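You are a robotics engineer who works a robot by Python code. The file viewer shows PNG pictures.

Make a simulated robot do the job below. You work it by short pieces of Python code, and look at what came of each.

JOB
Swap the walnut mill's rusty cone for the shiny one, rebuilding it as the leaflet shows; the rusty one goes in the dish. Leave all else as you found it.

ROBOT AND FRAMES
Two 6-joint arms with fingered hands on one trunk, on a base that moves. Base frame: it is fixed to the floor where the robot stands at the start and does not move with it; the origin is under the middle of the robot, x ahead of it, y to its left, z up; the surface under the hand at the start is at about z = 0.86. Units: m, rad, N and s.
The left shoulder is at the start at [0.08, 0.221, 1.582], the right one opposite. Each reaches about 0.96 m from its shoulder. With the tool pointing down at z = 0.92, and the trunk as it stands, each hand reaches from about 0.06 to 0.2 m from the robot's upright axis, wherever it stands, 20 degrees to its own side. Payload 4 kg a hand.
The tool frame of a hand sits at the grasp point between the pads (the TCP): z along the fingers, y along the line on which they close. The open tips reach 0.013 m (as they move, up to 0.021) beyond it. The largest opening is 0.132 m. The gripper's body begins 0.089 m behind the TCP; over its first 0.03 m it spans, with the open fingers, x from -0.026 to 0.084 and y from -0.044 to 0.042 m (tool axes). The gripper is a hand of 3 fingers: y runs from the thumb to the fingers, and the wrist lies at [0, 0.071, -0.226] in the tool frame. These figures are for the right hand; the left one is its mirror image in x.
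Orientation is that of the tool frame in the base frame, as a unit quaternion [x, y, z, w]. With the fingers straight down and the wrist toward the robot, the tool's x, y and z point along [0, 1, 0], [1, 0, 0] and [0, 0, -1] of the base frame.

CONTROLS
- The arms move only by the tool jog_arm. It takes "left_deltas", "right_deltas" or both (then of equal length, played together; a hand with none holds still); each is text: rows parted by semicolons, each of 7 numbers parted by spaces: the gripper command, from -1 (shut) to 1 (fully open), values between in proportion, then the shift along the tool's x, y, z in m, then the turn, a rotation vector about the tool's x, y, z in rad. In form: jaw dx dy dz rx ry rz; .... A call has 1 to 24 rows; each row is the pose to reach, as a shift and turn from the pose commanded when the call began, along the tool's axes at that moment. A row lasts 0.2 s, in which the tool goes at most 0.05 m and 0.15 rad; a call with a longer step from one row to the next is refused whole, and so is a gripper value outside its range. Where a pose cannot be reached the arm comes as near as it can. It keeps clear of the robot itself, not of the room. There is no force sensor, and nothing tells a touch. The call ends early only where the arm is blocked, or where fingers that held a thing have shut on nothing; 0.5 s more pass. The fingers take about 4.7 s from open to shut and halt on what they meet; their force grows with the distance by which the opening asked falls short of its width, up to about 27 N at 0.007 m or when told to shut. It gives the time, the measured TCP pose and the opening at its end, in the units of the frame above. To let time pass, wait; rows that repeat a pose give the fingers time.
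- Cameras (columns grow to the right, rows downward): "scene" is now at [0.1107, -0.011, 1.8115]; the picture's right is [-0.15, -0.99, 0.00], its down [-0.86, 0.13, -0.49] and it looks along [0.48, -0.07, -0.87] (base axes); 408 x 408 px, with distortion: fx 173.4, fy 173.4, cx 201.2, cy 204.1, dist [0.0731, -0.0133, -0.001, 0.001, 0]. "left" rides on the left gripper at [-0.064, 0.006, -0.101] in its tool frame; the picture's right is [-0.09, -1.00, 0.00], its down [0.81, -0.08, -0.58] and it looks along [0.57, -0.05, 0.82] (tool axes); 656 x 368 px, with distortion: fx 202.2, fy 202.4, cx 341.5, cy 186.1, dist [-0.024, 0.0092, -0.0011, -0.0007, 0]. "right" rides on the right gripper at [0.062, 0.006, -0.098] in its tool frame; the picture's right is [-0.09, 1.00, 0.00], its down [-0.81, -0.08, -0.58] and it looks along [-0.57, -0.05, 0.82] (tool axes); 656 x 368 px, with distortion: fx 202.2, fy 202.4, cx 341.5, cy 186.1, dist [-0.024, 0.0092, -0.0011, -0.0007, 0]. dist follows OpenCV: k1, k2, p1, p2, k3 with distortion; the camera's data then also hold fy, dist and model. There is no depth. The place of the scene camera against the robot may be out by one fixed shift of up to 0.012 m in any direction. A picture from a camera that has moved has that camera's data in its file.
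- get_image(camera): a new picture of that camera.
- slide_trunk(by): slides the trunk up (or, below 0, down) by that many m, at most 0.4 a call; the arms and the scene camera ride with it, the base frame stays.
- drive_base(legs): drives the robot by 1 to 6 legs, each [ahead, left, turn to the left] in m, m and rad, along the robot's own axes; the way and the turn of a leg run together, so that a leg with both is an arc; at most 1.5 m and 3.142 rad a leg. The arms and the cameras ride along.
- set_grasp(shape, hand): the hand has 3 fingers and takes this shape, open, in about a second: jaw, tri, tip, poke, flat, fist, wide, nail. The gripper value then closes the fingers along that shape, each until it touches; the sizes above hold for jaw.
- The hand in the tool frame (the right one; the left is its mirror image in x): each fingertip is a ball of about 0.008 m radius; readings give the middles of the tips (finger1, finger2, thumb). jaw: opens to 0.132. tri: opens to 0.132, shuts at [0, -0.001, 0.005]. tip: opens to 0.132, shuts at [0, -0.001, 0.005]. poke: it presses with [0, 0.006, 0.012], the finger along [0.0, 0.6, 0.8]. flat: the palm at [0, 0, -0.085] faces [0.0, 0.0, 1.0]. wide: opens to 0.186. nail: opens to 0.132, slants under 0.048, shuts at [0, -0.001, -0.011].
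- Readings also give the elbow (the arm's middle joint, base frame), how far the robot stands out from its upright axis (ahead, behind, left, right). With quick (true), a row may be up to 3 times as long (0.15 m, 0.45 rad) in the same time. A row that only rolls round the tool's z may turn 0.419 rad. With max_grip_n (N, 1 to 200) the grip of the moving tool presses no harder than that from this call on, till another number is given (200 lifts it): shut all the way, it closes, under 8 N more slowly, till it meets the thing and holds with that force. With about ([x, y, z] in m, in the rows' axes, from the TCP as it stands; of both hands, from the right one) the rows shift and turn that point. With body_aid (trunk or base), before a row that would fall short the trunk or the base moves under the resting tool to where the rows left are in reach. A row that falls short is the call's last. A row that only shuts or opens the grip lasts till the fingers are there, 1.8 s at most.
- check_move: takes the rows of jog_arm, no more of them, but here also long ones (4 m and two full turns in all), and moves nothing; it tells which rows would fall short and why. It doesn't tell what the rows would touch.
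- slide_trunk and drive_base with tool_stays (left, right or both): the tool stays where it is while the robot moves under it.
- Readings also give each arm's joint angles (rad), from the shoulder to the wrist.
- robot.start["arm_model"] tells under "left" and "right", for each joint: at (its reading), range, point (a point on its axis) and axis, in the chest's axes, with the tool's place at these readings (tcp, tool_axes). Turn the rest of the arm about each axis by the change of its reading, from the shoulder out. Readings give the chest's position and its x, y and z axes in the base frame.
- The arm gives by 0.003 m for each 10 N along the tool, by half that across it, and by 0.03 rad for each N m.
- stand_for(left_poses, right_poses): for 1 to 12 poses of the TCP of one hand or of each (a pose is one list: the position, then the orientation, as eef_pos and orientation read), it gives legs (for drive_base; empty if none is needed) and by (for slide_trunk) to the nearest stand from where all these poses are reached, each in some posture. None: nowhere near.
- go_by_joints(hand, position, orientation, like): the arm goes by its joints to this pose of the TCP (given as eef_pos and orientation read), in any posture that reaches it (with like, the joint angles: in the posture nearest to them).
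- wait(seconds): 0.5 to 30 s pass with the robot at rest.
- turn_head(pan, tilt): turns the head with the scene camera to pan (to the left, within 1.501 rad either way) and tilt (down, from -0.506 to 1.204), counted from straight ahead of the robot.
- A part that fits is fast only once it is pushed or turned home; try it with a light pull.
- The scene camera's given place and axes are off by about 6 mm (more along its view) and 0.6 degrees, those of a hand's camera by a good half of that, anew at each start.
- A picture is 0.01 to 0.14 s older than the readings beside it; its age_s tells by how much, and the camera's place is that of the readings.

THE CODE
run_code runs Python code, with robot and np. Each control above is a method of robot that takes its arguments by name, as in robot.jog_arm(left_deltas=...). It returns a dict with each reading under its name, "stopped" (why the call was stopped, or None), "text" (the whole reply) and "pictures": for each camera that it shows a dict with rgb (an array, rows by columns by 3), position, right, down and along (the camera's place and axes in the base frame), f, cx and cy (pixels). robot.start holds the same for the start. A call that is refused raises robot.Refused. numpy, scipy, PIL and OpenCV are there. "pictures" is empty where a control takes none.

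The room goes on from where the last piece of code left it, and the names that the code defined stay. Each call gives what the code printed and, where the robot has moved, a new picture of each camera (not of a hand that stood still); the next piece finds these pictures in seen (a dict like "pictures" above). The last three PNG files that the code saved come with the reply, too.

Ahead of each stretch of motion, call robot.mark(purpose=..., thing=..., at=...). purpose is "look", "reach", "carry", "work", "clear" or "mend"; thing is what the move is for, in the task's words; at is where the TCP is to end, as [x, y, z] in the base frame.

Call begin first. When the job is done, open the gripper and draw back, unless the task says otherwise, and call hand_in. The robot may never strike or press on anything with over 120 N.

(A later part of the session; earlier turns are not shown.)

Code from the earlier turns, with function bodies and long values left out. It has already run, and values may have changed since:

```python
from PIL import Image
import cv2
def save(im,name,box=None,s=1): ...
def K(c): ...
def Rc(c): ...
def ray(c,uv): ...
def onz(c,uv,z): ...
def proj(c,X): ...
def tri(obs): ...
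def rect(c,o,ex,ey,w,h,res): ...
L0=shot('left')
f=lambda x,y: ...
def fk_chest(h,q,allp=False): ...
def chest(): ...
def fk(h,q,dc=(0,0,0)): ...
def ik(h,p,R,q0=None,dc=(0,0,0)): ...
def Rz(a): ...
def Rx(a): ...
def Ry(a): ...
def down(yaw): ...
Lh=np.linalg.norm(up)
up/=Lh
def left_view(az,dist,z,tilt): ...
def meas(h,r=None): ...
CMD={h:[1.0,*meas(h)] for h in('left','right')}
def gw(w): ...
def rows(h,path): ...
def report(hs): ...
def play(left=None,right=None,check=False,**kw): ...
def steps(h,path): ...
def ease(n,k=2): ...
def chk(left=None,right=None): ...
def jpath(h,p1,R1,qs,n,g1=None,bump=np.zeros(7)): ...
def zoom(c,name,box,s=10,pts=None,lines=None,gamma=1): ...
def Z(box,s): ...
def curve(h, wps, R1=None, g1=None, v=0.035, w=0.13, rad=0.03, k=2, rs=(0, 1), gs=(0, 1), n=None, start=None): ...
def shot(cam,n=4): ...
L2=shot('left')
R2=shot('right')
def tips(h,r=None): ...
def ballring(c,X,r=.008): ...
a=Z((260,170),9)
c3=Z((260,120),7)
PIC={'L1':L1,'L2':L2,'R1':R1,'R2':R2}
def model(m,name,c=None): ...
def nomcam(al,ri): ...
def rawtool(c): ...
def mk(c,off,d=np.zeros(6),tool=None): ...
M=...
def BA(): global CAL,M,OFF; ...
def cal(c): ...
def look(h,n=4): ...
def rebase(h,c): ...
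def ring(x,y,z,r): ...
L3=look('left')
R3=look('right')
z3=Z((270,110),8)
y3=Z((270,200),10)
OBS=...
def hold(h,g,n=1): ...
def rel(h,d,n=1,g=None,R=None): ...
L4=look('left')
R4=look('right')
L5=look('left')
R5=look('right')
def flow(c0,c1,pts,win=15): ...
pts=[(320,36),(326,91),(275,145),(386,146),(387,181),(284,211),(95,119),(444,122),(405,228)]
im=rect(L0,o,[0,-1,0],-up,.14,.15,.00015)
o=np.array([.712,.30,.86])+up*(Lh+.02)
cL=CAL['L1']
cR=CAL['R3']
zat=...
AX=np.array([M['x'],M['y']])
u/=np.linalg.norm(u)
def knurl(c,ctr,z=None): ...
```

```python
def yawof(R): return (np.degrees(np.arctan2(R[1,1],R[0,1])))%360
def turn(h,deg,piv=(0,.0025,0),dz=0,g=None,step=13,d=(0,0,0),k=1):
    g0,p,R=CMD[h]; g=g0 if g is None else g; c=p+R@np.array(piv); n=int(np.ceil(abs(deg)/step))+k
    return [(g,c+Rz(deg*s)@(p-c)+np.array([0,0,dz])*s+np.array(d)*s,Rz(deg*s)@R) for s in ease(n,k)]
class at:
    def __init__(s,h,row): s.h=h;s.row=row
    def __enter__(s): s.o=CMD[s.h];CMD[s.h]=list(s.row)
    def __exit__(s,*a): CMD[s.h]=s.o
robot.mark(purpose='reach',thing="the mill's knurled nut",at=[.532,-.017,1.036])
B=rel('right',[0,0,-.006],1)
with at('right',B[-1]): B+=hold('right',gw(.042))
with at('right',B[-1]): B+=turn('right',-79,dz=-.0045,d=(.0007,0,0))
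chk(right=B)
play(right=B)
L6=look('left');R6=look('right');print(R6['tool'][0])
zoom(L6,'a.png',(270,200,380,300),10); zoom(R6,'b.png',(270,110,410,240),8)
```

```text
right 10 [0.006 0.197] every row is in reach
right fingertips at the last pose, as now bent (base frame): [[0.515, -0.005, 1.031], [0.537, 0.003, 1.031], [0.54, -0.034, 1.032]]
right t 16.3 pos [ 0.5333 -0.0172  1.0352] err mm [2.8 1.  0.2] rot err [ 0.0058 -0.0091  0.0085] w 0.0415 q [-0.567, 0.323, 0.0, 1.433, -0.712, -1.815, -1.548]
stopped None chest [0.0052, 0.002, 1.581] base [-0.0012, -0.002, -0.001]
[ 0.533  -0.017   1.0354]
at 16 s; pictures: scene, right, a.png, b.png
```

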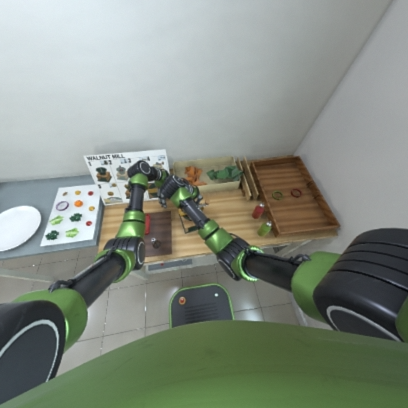

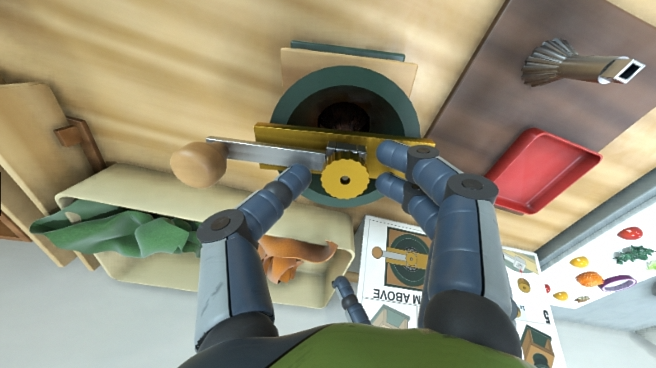

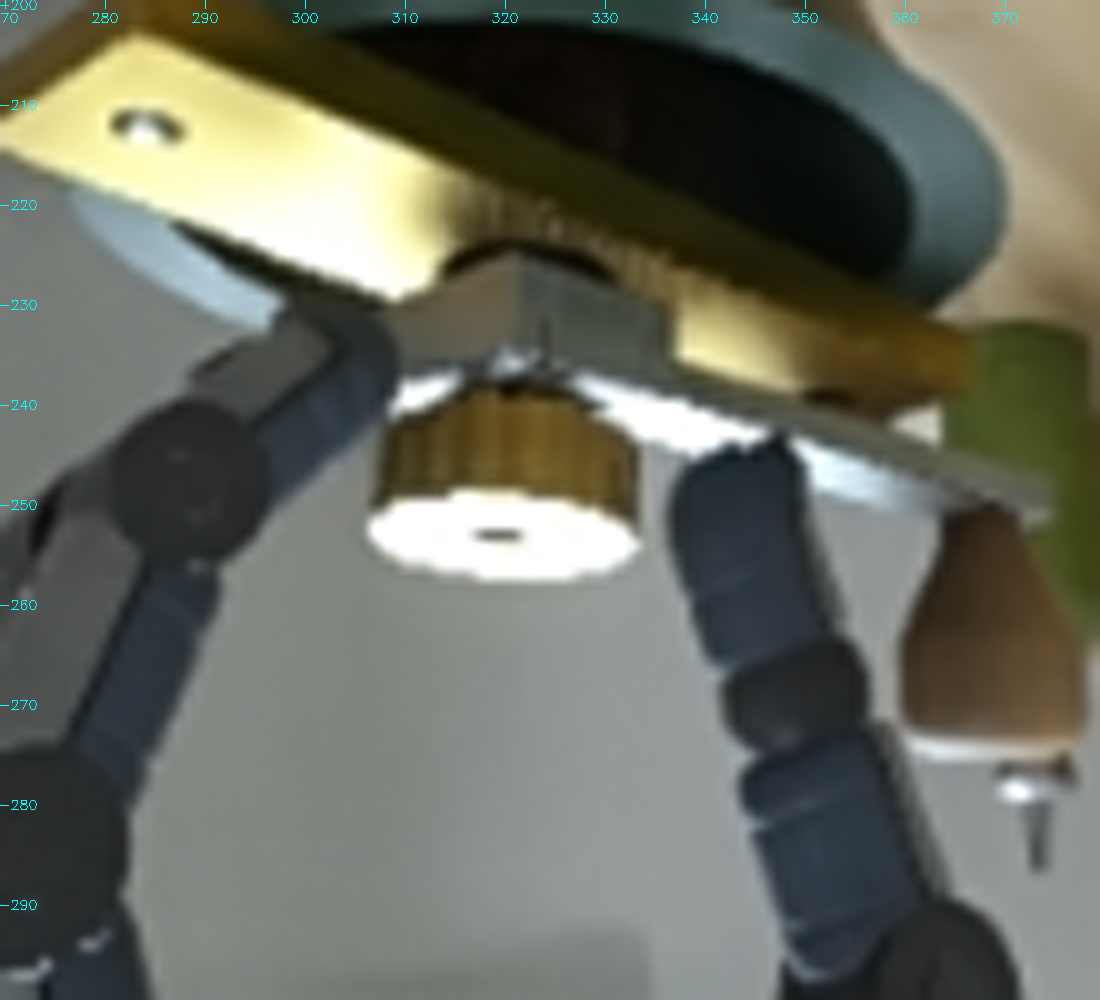

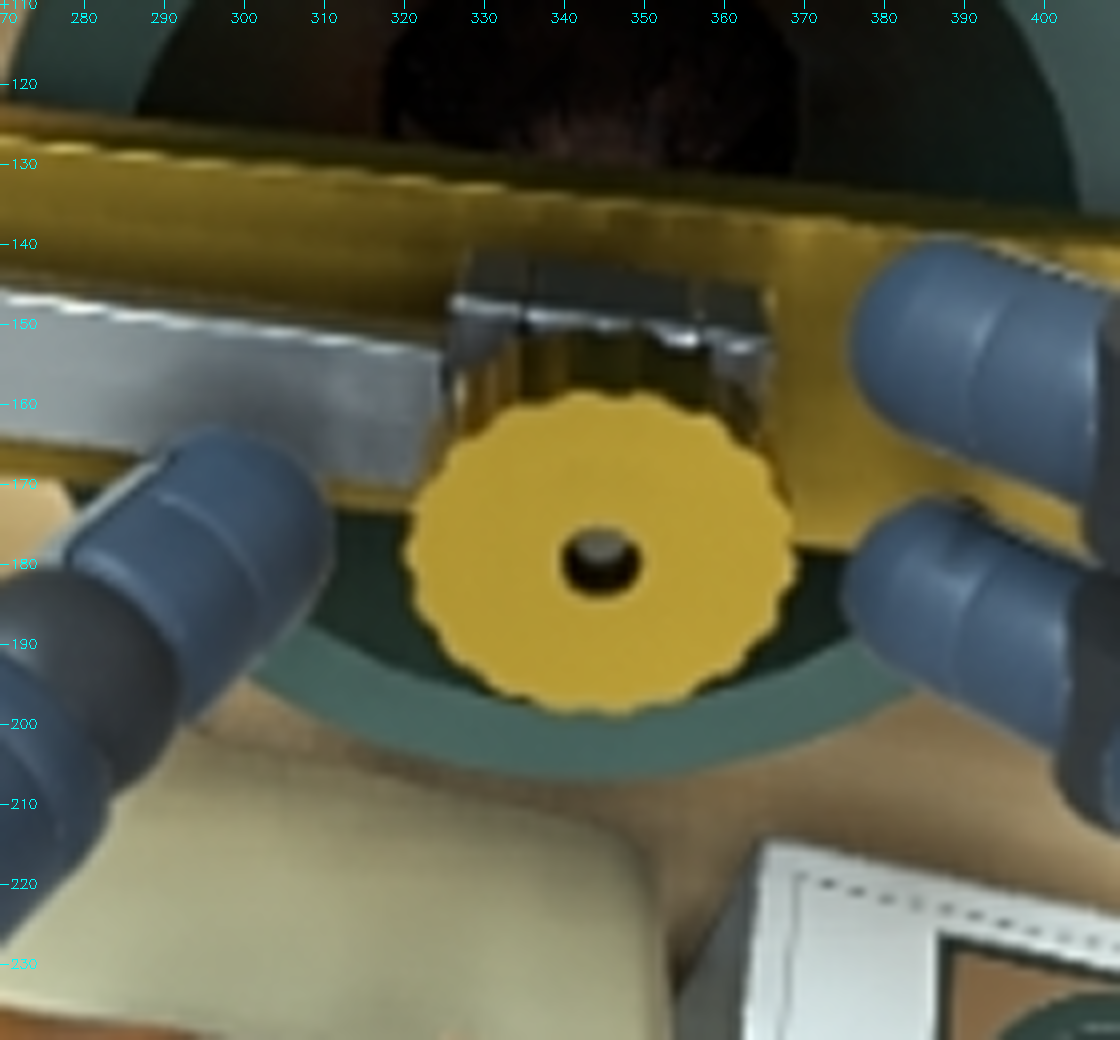

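```python
R6=look('right',12)
o=np.array([.712,.52,.86])+up*(.16)
Image.fromarray(rect(R6,o,[0,-1,0],-up,.45,.18,.0003)).save('a.png')
zoom(R6,'b.png',(195,30,445,180),6); zoom(R6,'c.png',(510,25,656,100),10)
print(knurl(R6,z3(601,563)))
```

```text
(np.int64(18), array([ 6546.,  2724.,  2448.,  3199.,  3310.,  2438., 17752.,  4385.,
        2114.,  2757.,  1956.,  1914.,  2735.,   878.], dtype=float32), np.float64(3.6396717495388455))
at 16 s; pictures: a.png, b.png, c.png
```

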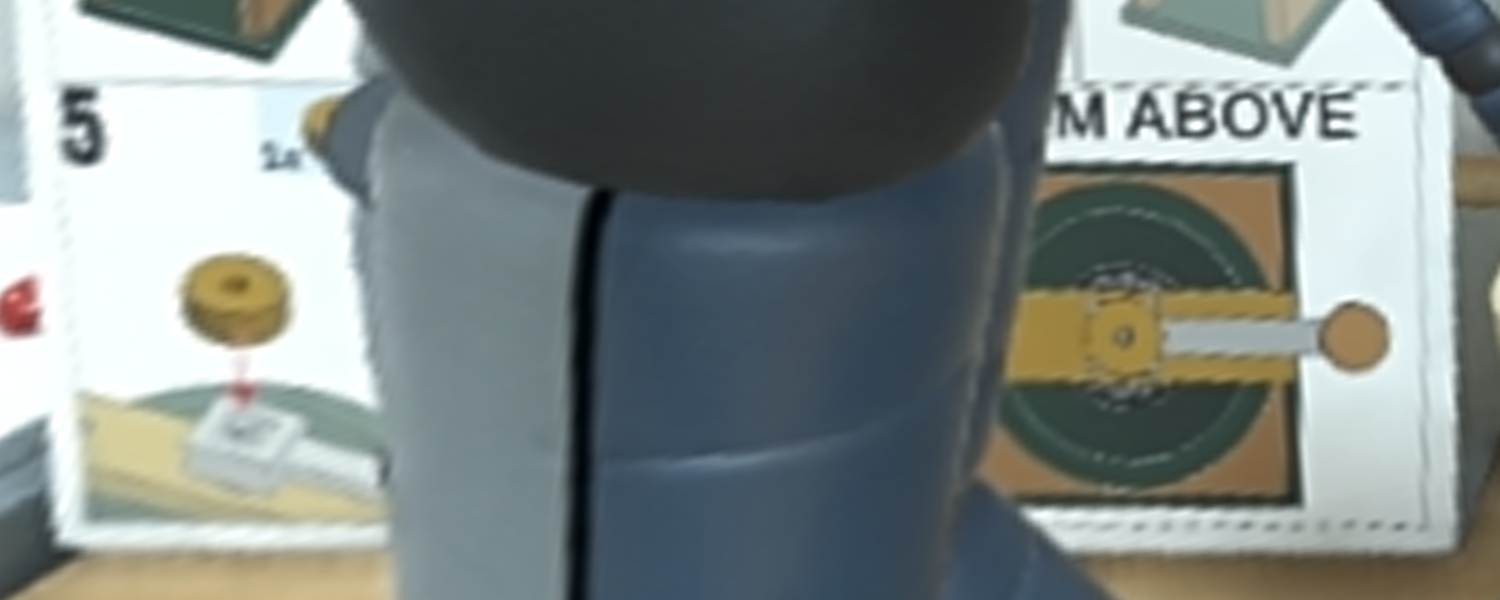

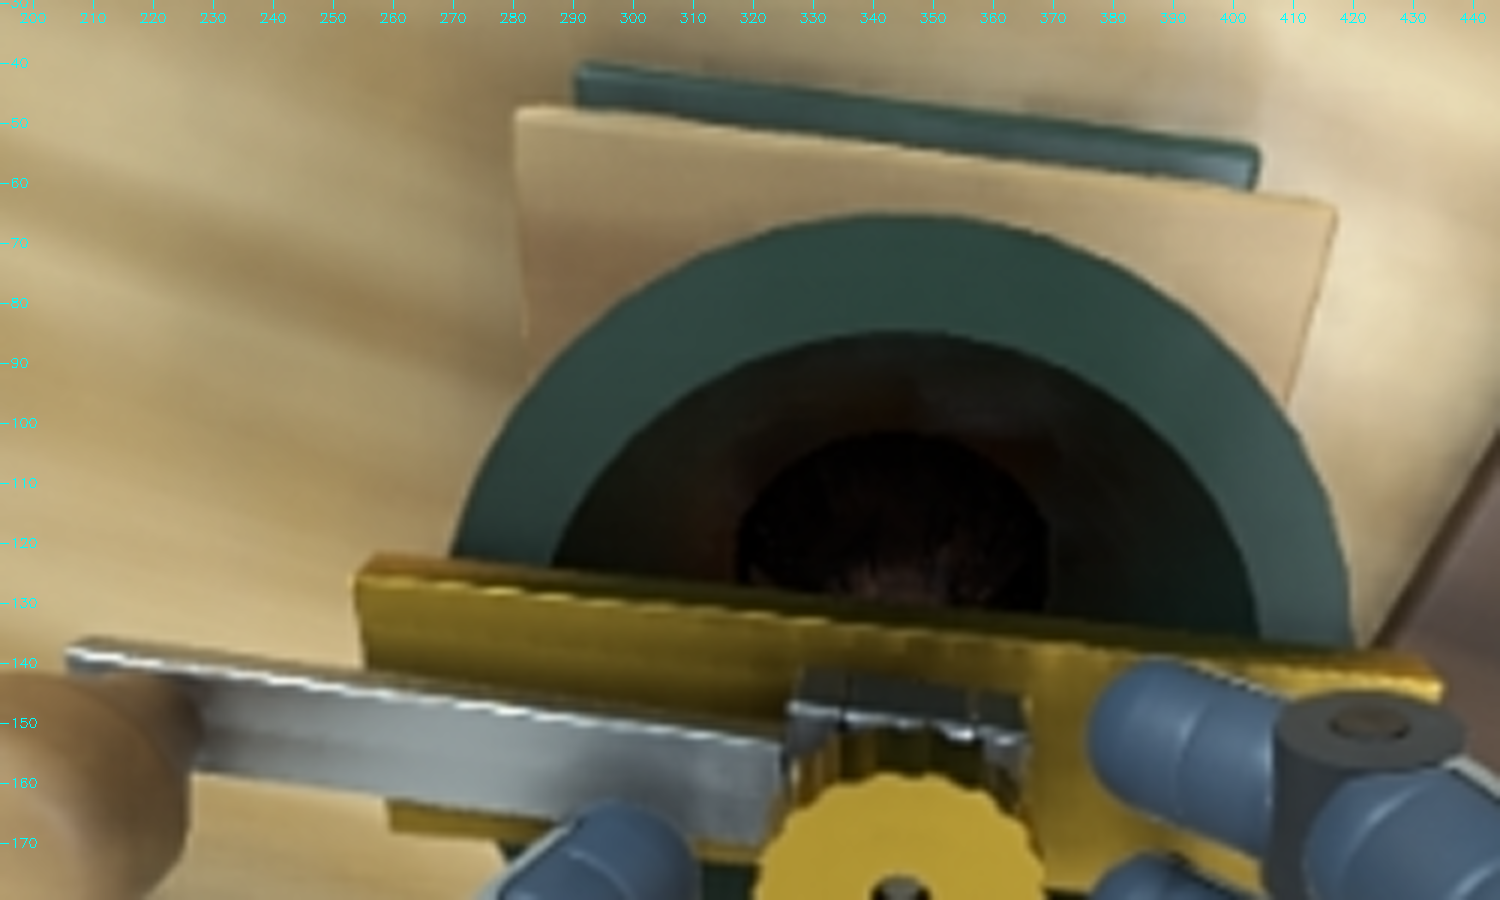

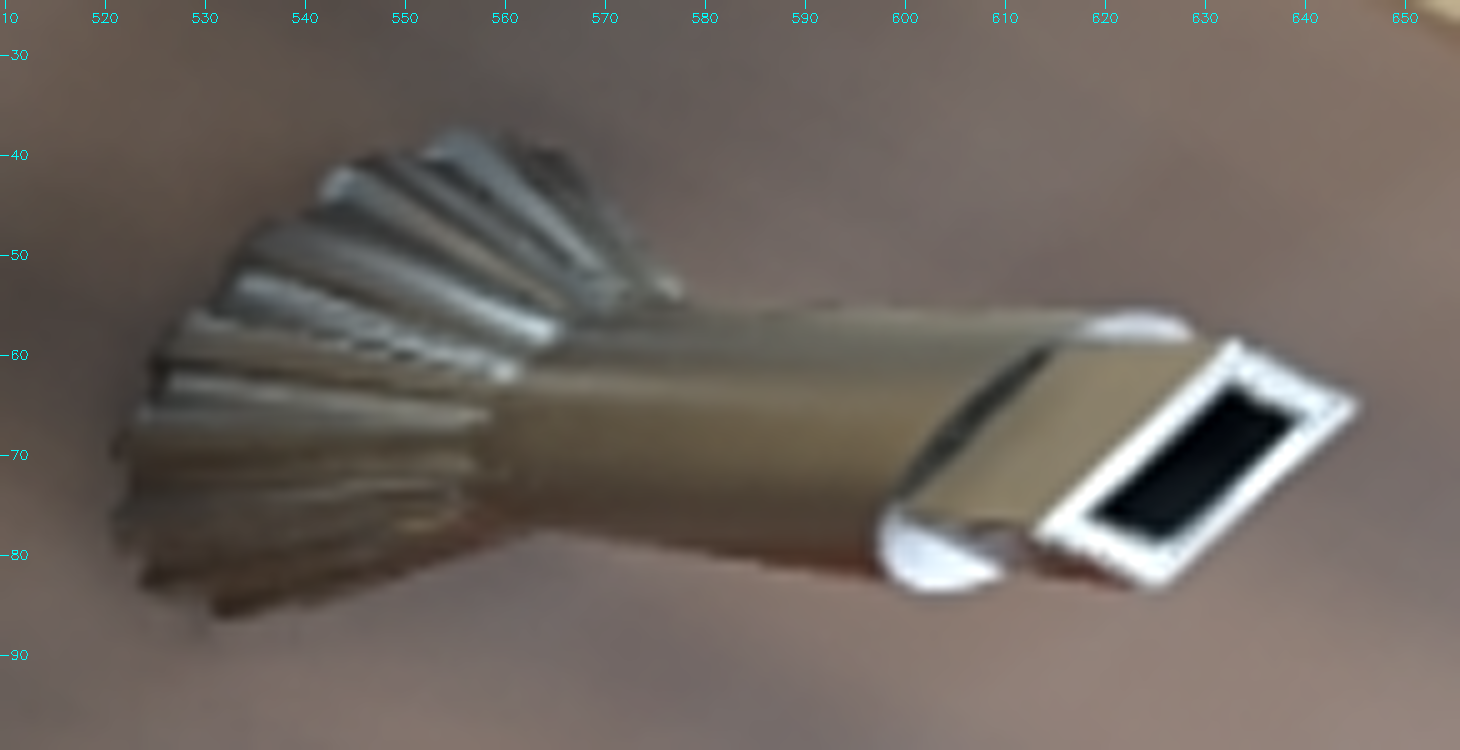

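```python
z6=Z((195,30),6);zc6=Z((510,25),10)
PIC['R6']=R6;PIC['L6']=L6
OBS+=[('R6','cap',z3(601,563)),('R6','bxRN',z6(513,106)),('R6','bxLN',z6(1340,206)),('R6','brRN',z6(354,575)),('R6','brRF',z6(390,831)),('R6','brLN',z6(1444,688)),('R6','cone',zc6(1196,463)),
('L6','cap',y3(500,535)),('L6','pinL',y3(148,127)),('L6','rt2',y3(735,515))]
BA()
Q=onz(CAL['R6'],[zc6(1232,340),zc6(1358,403),zc6(1158,587),zc6(1035,530)],M['cz']);print(Q,[ (np.linalg.norm(d).round(4),(np.degrees(np.arctan2(d[1],d[0]))%90).round(1)) for d in Q-np.roll(Q,1,0)])
robot.mark(purpose='work',thing="the mill's knurled nut",at=[.532,-.017,1.036])
B=hold('right',-1)
with at('right',B[-1]): B+=turn('right',30,step=8,dz=.0005)
play(right=B,max_grip_n=20)
L7=look('left');R7=look('right');print(R7['tool'][0],yawof(R7['tool'][1]))
print(np.c_[pts,flow(L6,L7,pts)].round(2))
zoom(L7,'a.png',(270,200,380,300),10); zoom(R7,'b.png',(270,110,410,240),8)
```

```text
{'x': (0.5312, 0.0003), 'y': (-0.0167, 0.0003), 'yaw': (11.011, 0.1582), 'zc': (1.0316, 0.0015), 'zb': (1.0011, 0.0015), 'pin': (0.0519, 0.0003), 'bw': (0.0166, 0.0001), 'bl': (0.0632, 0.0003), 'xw': (0.0589, 0.0003), 'xl': (0.0588, 0.0003), 'zx': (0.9315, 0.0015), 'cx': (0.4166, 0.0009), 'cy': (0.1921, 0.001), 'cz': (0.9468, 0.0016), 'ty': (0.0011, 0.0004), 'tz': (0.0081, 0.0016)}
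{'left': array([-0.0023, -0.0013,  0.0004, -0.0027, -0.0028, -0.0057]), 'right': array([ 0.0055, -0.0001, -0.0009,  0.001 , -0.0036,  0.0021])} [0.0007 0.0007 0.0016 0.0024 0.0034 0.0027 0.0005 0.0004 0.0017 0.0017
 0.0019 0.0026]
cost 38.63492108077537 58
[('R1', 'bxRF', [0.0, 0.7]), ('L2', 'rt2', [-0.2, 0.9]), ('R2', 'rt0', [-0.5, -1.1]), ('R2', 'rt1', [-0.7, 0.6]), ('R2', 'rt2', [-1.3, 0.4]), ('L2', 'lt0', [1.5, -0.7]), ('L2', 'lt2', [-0.7, -0.3]), ('R3', 'rt0', [0.4, -1.4]), ('R3', 'rt2', [-1.5, 1.1]), ('L3', 'rt1', [-0.6, 0.5])]
[[0.41   0.1853 0.9468]
 [0.4105 0.1993 0.9468]
 [0.4237 0.1994 0.9468]
 [0.4234 0.1851 0.9468]] [(np.float64(0.0134), np.float64(89.5)), (np.float64(0.0141), np.float64(88.1)), (np.float64(0.0132), np.float64(0.2)), (np.float64(0.0142), np.float64(88.7))]
right t 19.0 pos [ 0.5338 -0.0164  1.0372] err mm [2.3 1.  1.7] rot err [ 0.0045 -0.     -0.0008] w 0.0217 q [-0.559, 0.234, 0.0, 1.56, -0.648, -1.522, -1.976]
stopped None chest [0.0049, 0.0018, 1.581] base [-0.0012, -0.002, -0.001]
[ 0.5337 -0.0163  1.0366] 141.93363915978887
[[320.    36.     0.1   -0.5 ]
 [326.    91.     0.28  -0.15]
 [275.   145.     0.22  -0.3 ]
 [386.   146.     0.11  -0.26]
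 [387.   181.     0.22  -0.45]
 [284.   211.     0.2   -0.35]
 [ 95.   119.     0.25  -0.3 ]
 [444.   122.     0.59  -0.71]
 [405.   228.     0.13  -0.05]]
at 19 s; pictures: scene, right, a.png, b.png
```

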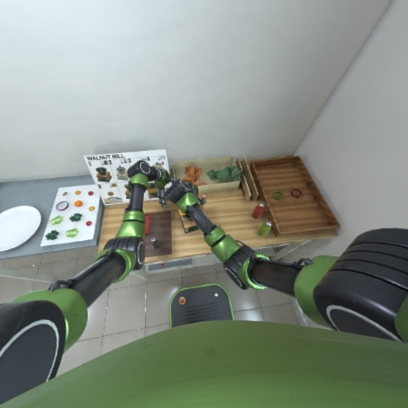

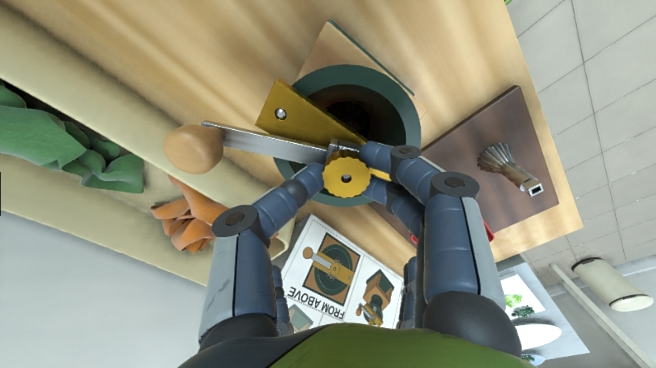

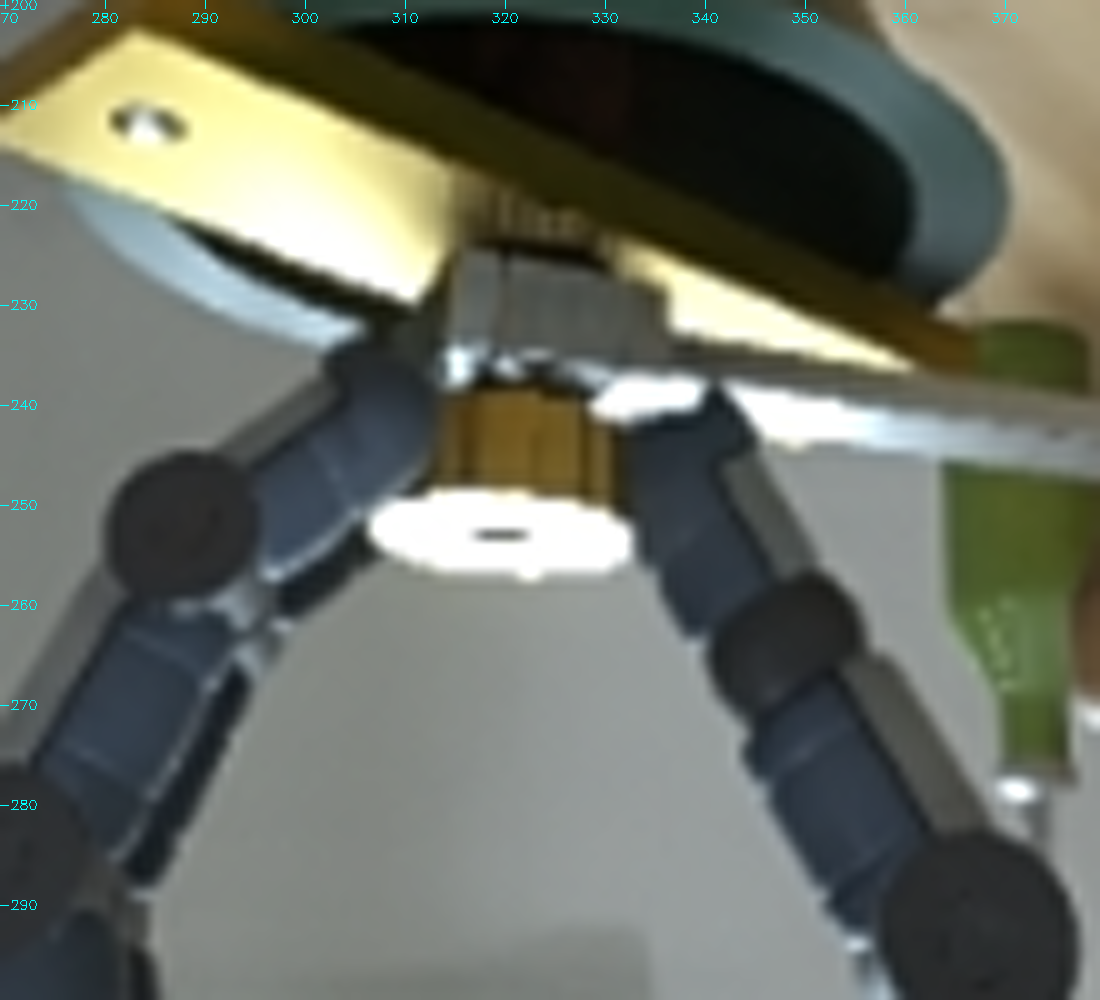

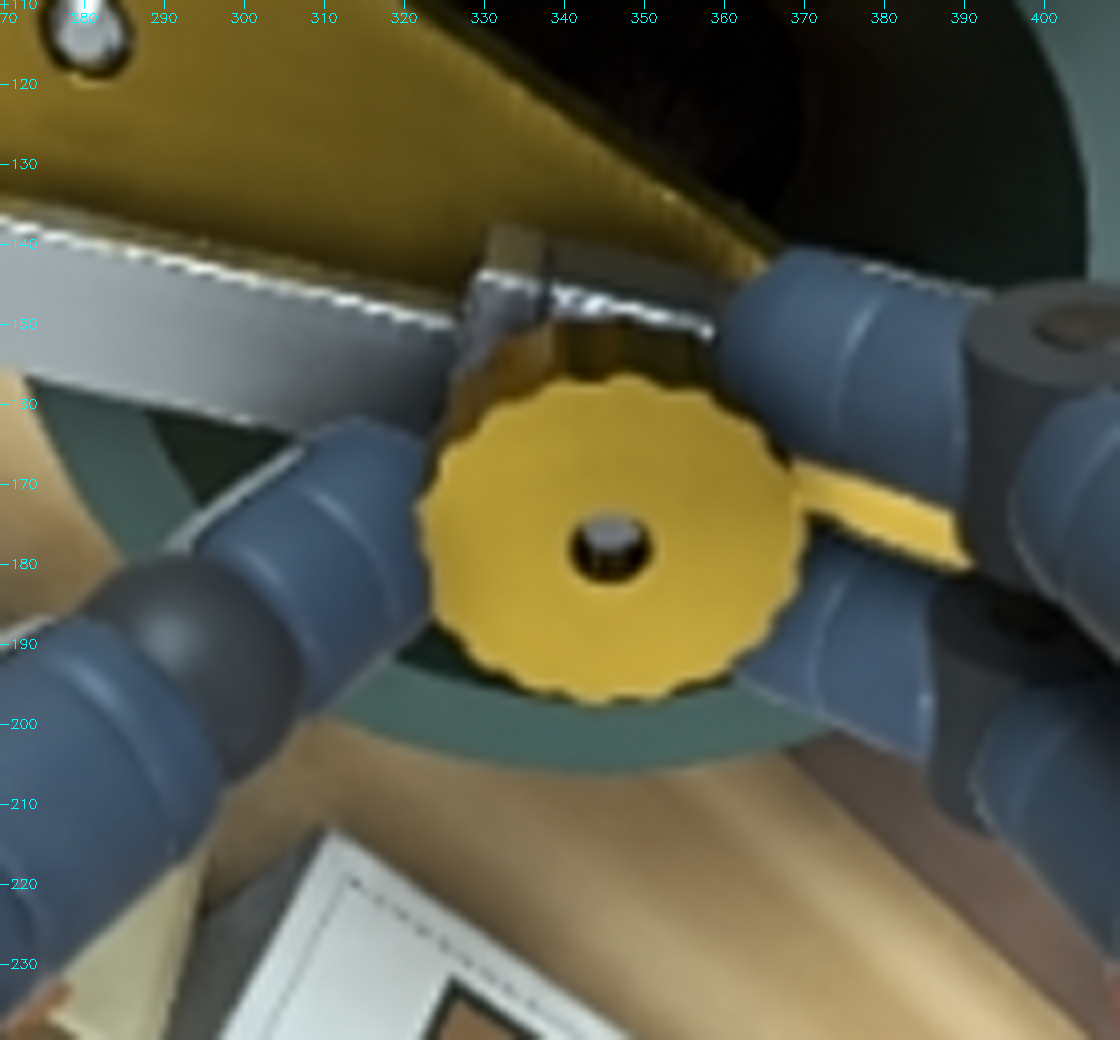

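```python
def knurl(c,ctr,z=None):
    z=z or M['zc']; X=onz(c,ctr,z); t=np.radians(np.arange(360)); out=[]
    g=np.asarray(c['rgb']).astype(np.float32); g=g[...,0]-g[...,2]
    for r in np.arange(.013,.0165,.0002):
        uv=proj(c,X+r*np.c_[np.cos(t),np.sin(t),0*t]).astype(np.float32); out.append(cv2.remap(g,uv[None,:,0],uv[None,:,1],cv2.INTER_LINEAR)[0])
    F=np.fft.rfft(np.sum(out,0)); return round(float(abs(F[18]))),round(float(-np.degrees(np.angle(F[18]))/18%20),1)
print(knurl(cal(R2),c3(560,244)),knurl(R3,z3(614,551)),knurl(R4,z3(615,541)),knurl(R6,z3(601,563)),knurl(R7,z3(612,548)))
def ang(c,p,q,z):
    d=onz(c,p,z)-onz(c,q,z); return np.degrees(np.arctan2(d[1],d[0]))
print(ang(R6,z3(5,295),z3(440,352),1.013),ang(R7,z3(5,222),z3(445,325),1.013))
def top(c,ctr,z,w=.06,res=.0001): return rect(c,[ctr[0]+w/2,ctr[1]+w/2,z],[0,-1,0],[-1,0,0],w,w,res)
Image.fromarray(np.hstack([top(c,AX,M['zc'],.045) for c in (R3,R6,R7)])).save('a.png')
o=np.array([.712,.52,.86])+up*(.25)
Image.fromarray(rect(L0,o,[0,-1,0],-up,.22,.12,.00015)).save('b.png')
o=np.array([.712,.21,.86])+up*(.25)
Image.fromarray(np.hstack([rect(c,o,[0,-1,0],-up,.1,.08,.00015) for c in (CAL['R2'],CAL['R3'])])).save('c.png')
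```

```text
(7109, 3.5) (4241, 4.0) (4476, 4.7) (17731, 3.6) (14863, 1.5)
-81.47578438869044 -58.09176562592098
at 19 s; pictures: a.png, b.png, c.png
```

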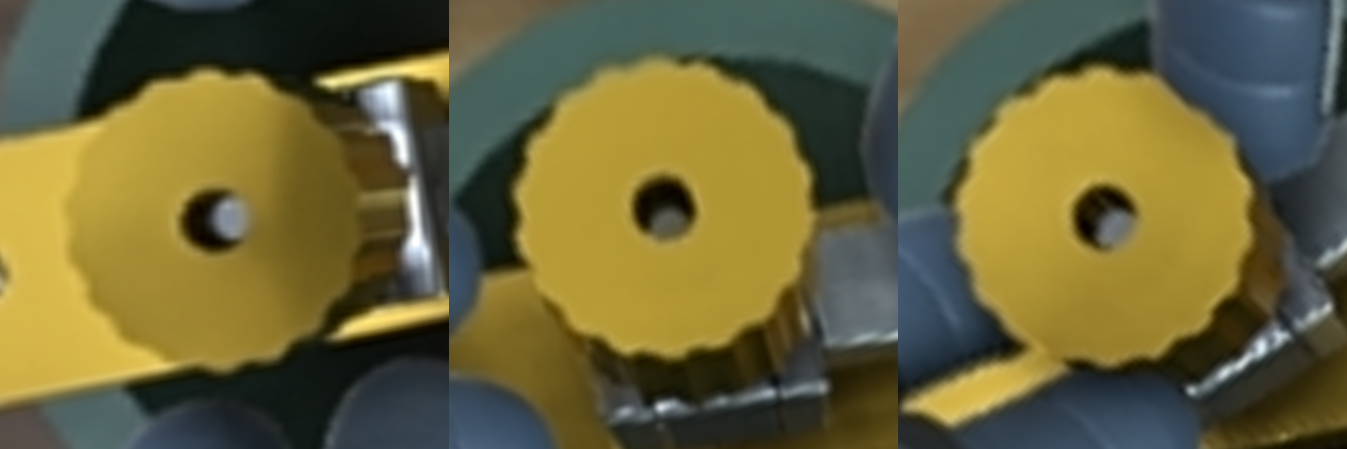

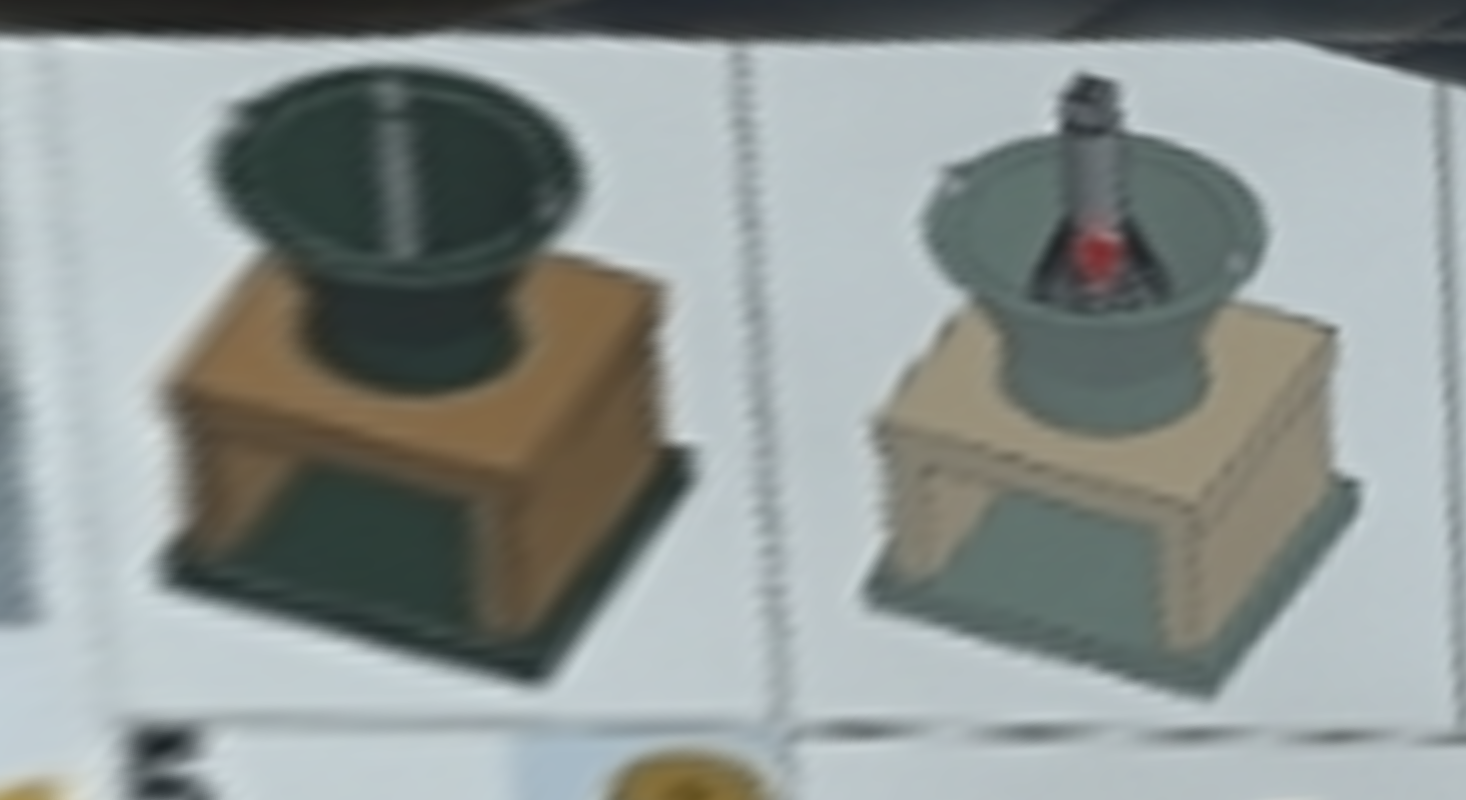

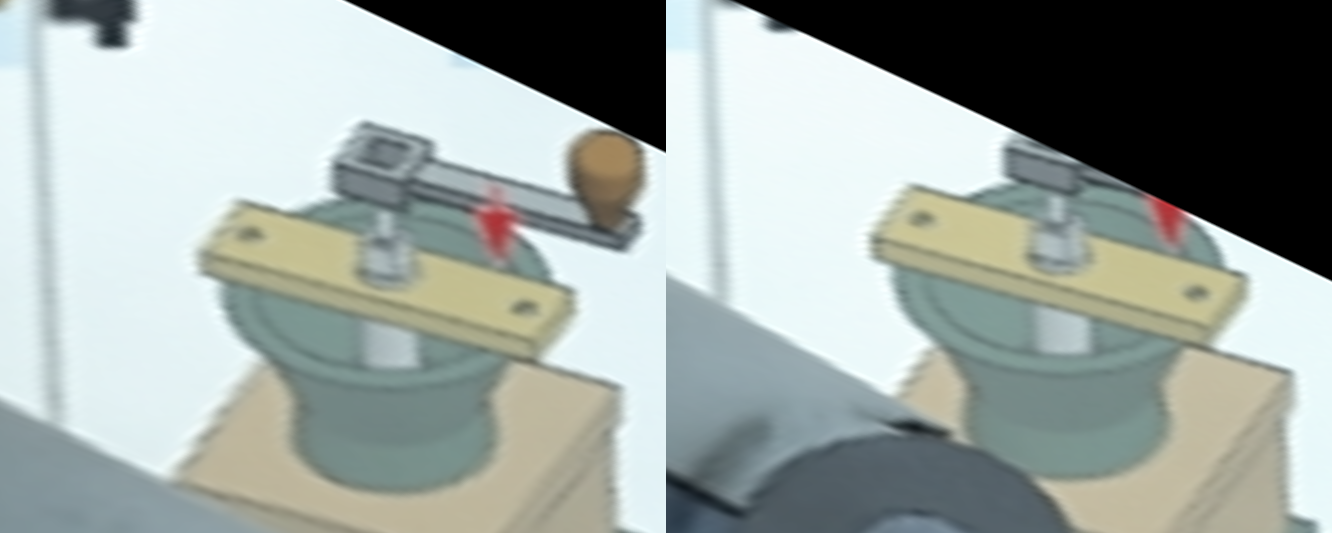

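```python
def edge_r(c,ctr,z=None):
    z=z or M['zc']; X=onz(c,ctr,z); t=np.radians(np.arange(0,360,1.)); rs=np.arange(.012,.0175,.00005)
    im=np.asarray(c['rgb']).astype(np.float32); U=np.array([proj(c,X+r*np.c_[np.cos(t),np.sin(t),0*t]) for r in rs]).astype(np.float32)
    return cv2.remap(im,U[...,0],U[...,1],cv2.INTER_CUBIC)
R7=look('right',10)
im=np.vstack([edge_r(c,p) for c,p in ((R3,z3(614,551)),(R4,z3(615,541)),(R6,z3(601,563)),(R7,z3(612,548)))])
im=cv2.resize(np.clip(im,0,255).astype(np.uint8),None,fx=4,fy=2)
for k in range(18): cv2.line(im,(int((3.6+20*k+.5)*4),0),(int((3.6+20*k+.5)*4),2000),(255,0,0),1)
Image.fromarray(im).save('a.png')
```

```text
at 19 s; pictures: a.png
```

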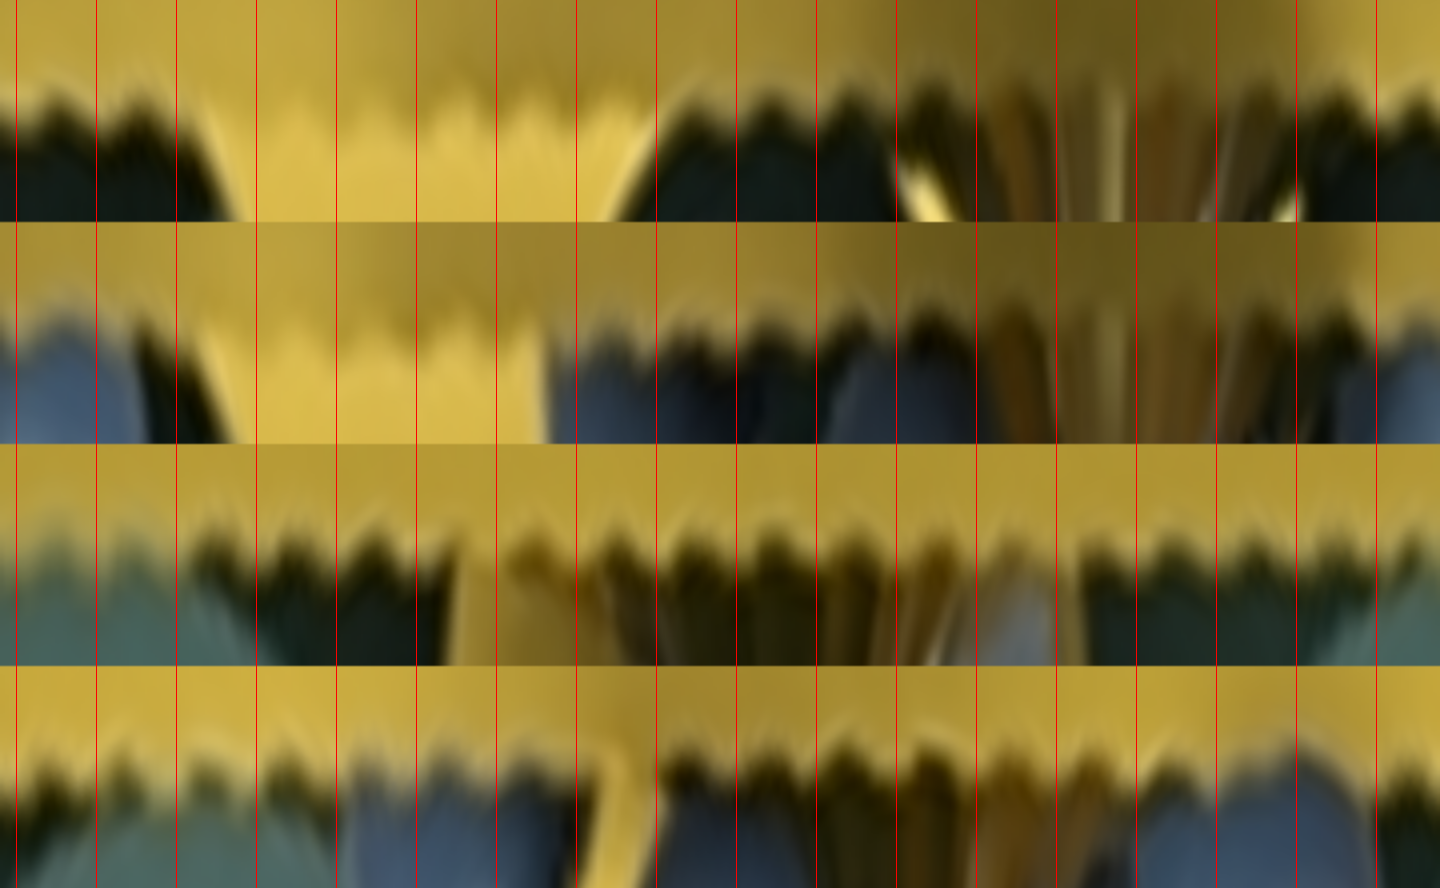

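```python
print('bridge edge',ang(R7,z3(425,20),z3(755,265),M['zb']))
B=hold('right',gw(.036))
with at('right',B[-1]): B+=turn('right',-40,dz=.002,step=16)
with at('right',B[-1]): B+=hold('right',-1)
with at('right',B[-1]): B+=turn('right',90,step=12,dz=.0005)
chk(right=B)
play(right=B,max_grip_n=25)
L8=look('left');R8=look('right',8);print(R8['tool'][0],yawof(R8['tool'][1]))
zoom(L8,'a.png',(270,200,380,300),10); zoom(R8,'b.png',(270,110,410,240),8)
```

```text
bridge edge -80.5278321971173
right 15 [0.001 0.233] every row is in reach
right fingertips at the last pose, as now bent (base frame): [[0.518, -0.031, 1.034], [0.515, -0.007, 1.034], [0.552, -0.011, 1.036]]
right t 24.6 pos [ 0.5333 -0.0154  1.0382] err mm [ 1.3 -0.   0.2] rot err [0.0013 0.0016 0.0088] w 0.0207 q [-0.463, 0.129, 0.0, 1.7, -0.173, -1.148, -2.88]
stopped None chest [0.0038, 0.0, 1.582] base [-0.0012, -0.002, -0.001]
[ 0.5332 -0.0156  1.0382] 192.40999963976154
at 25 s; pictures: scene, right, a.png, b.png
```

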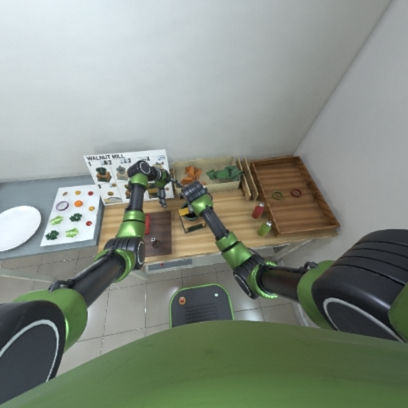

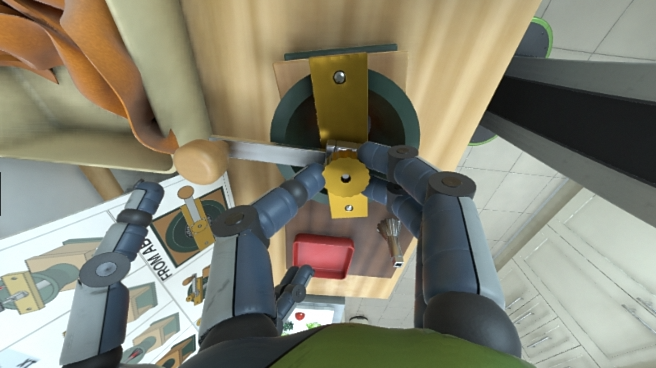

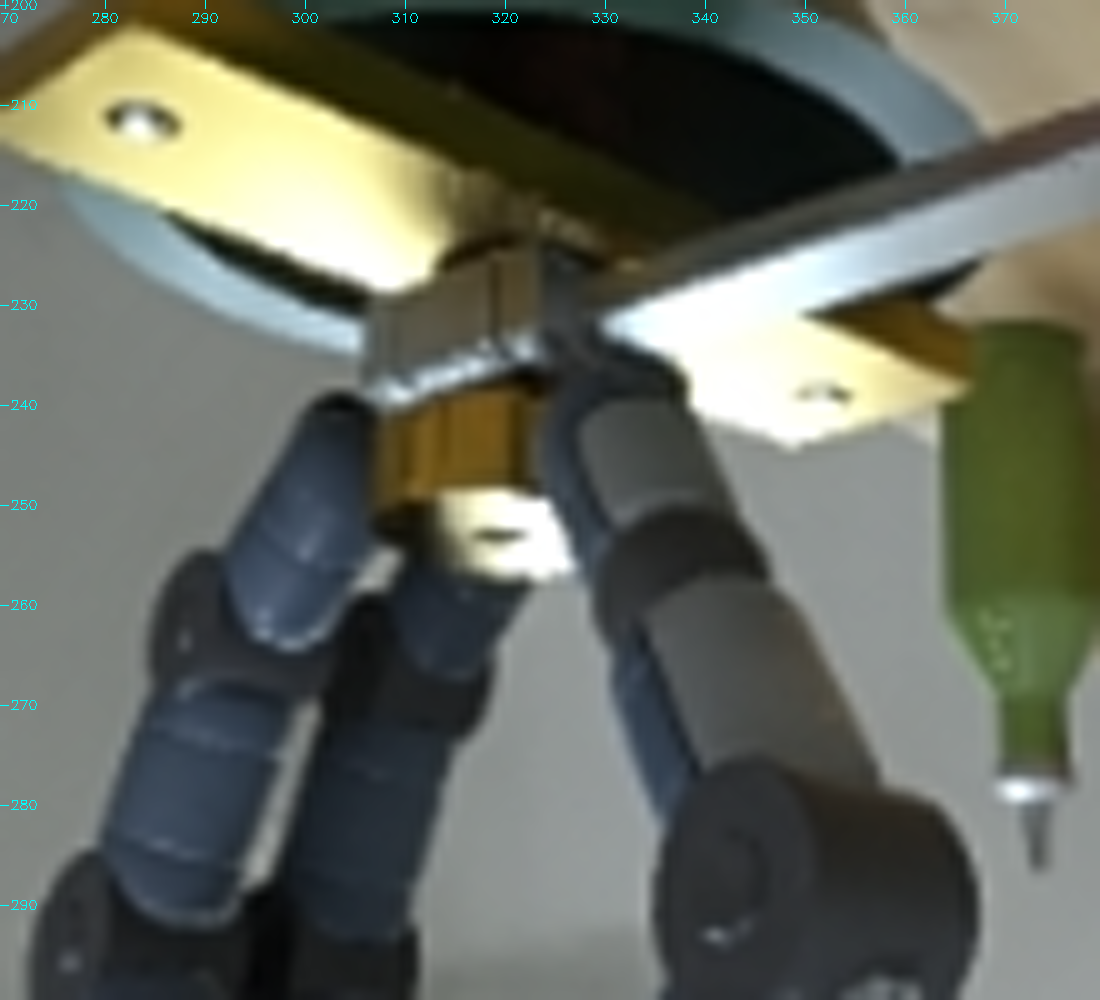

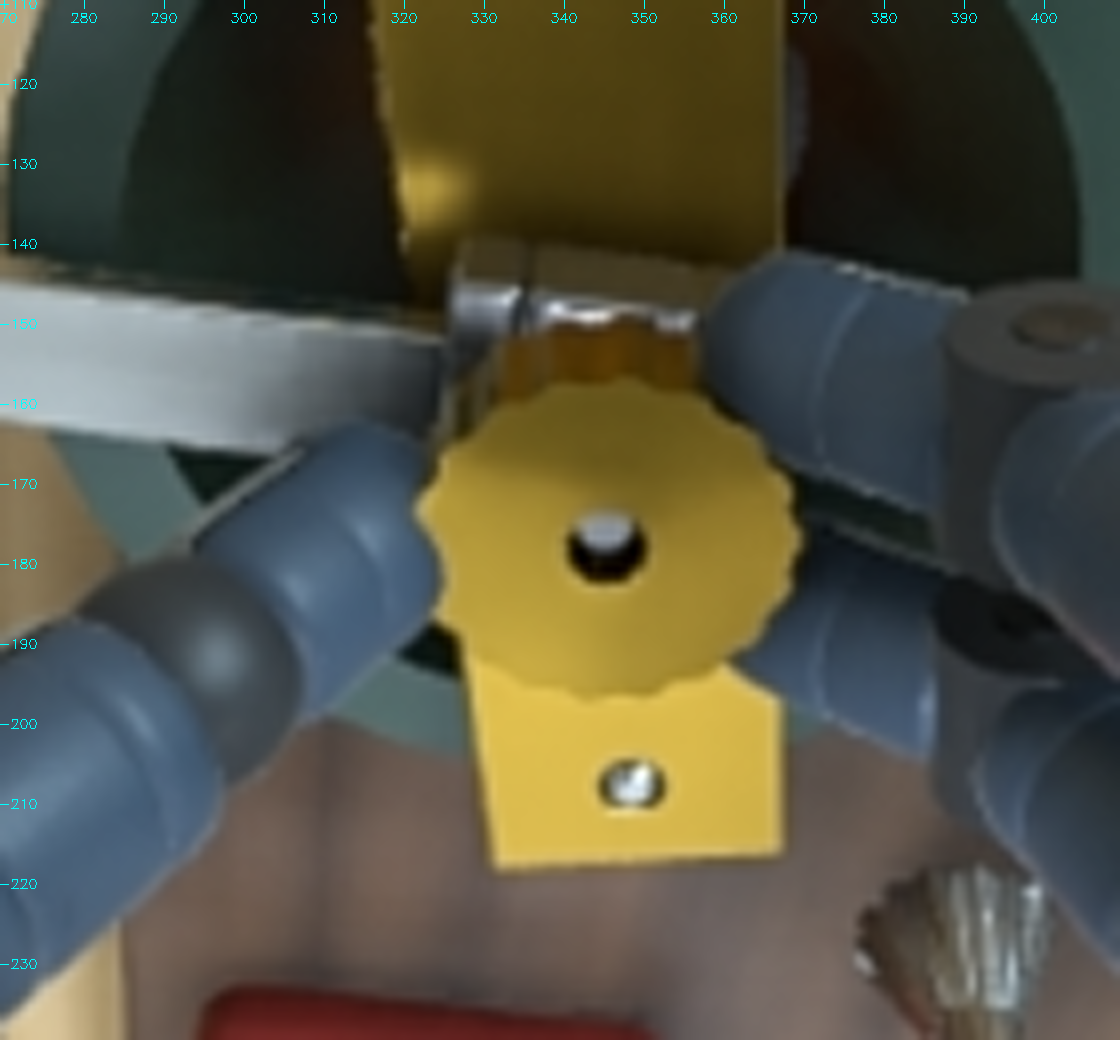

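```python
print(knurl(R8,z3(606,546)),'crank',ang(R8,z3(5,285),z3(440,345),1.013),'bridge',ang(R8,z3(495,870),z3(783,853),M['zb']),ang(R3,z3(509,873),z3(800,855),M['zb']))
im=np.vstack([edge_r(c,p) for c,p in ((R3,z3(614,551)),(R6,z3(601,563)),(R7,z3(612,548)),(R8,z3(606,546)))])
im=cv2.resize(np.clip(im,0,255).astype(np.uint8),None,fx=4,fy=2)
for k in range(18): cv2.line(im,(int((3.6+20*k+.5)*4),0),(int((3.6+20*k+.5)*4),2000),(255,0,0),1)
Image.fromarray(im).save('a.png')
def outline(p): return np.array([model(M,p+s) for s in('LF','LN','RN','RF')])
zoom(R7,'b.png',(230,0,450,220),5,lines=[outline('br'),outline('bx')]);zoom(R8,'c.png',(230,20,450,240),5,lines=[outline('br'),outline('bx')])
print(np.c_[pts,flow(L2,L8,pts)].round(2))
```

```text
(9078, 12.9) crank -1.7670820022376552 bridge 11.576279533201197 10.949792377846517
[[320.    36.     0.12   0.11]
 [326.    91.    -0.3   -0.56]
 [275.   145.    -0.34  -0.17]
 [386.   146.     0.36  -0.15]
 [387.   181.    -0.16  -0.46]
 [284.   211.    -0.3   -0.3 ]
 [ 95.   119.    -0.68  -0.54]
 [444.   122.    -0.22  -0.52]
 [405.   228.   -14.09 -11.49]]
at 25 s; pictures: a.png, b.png, c.png
```

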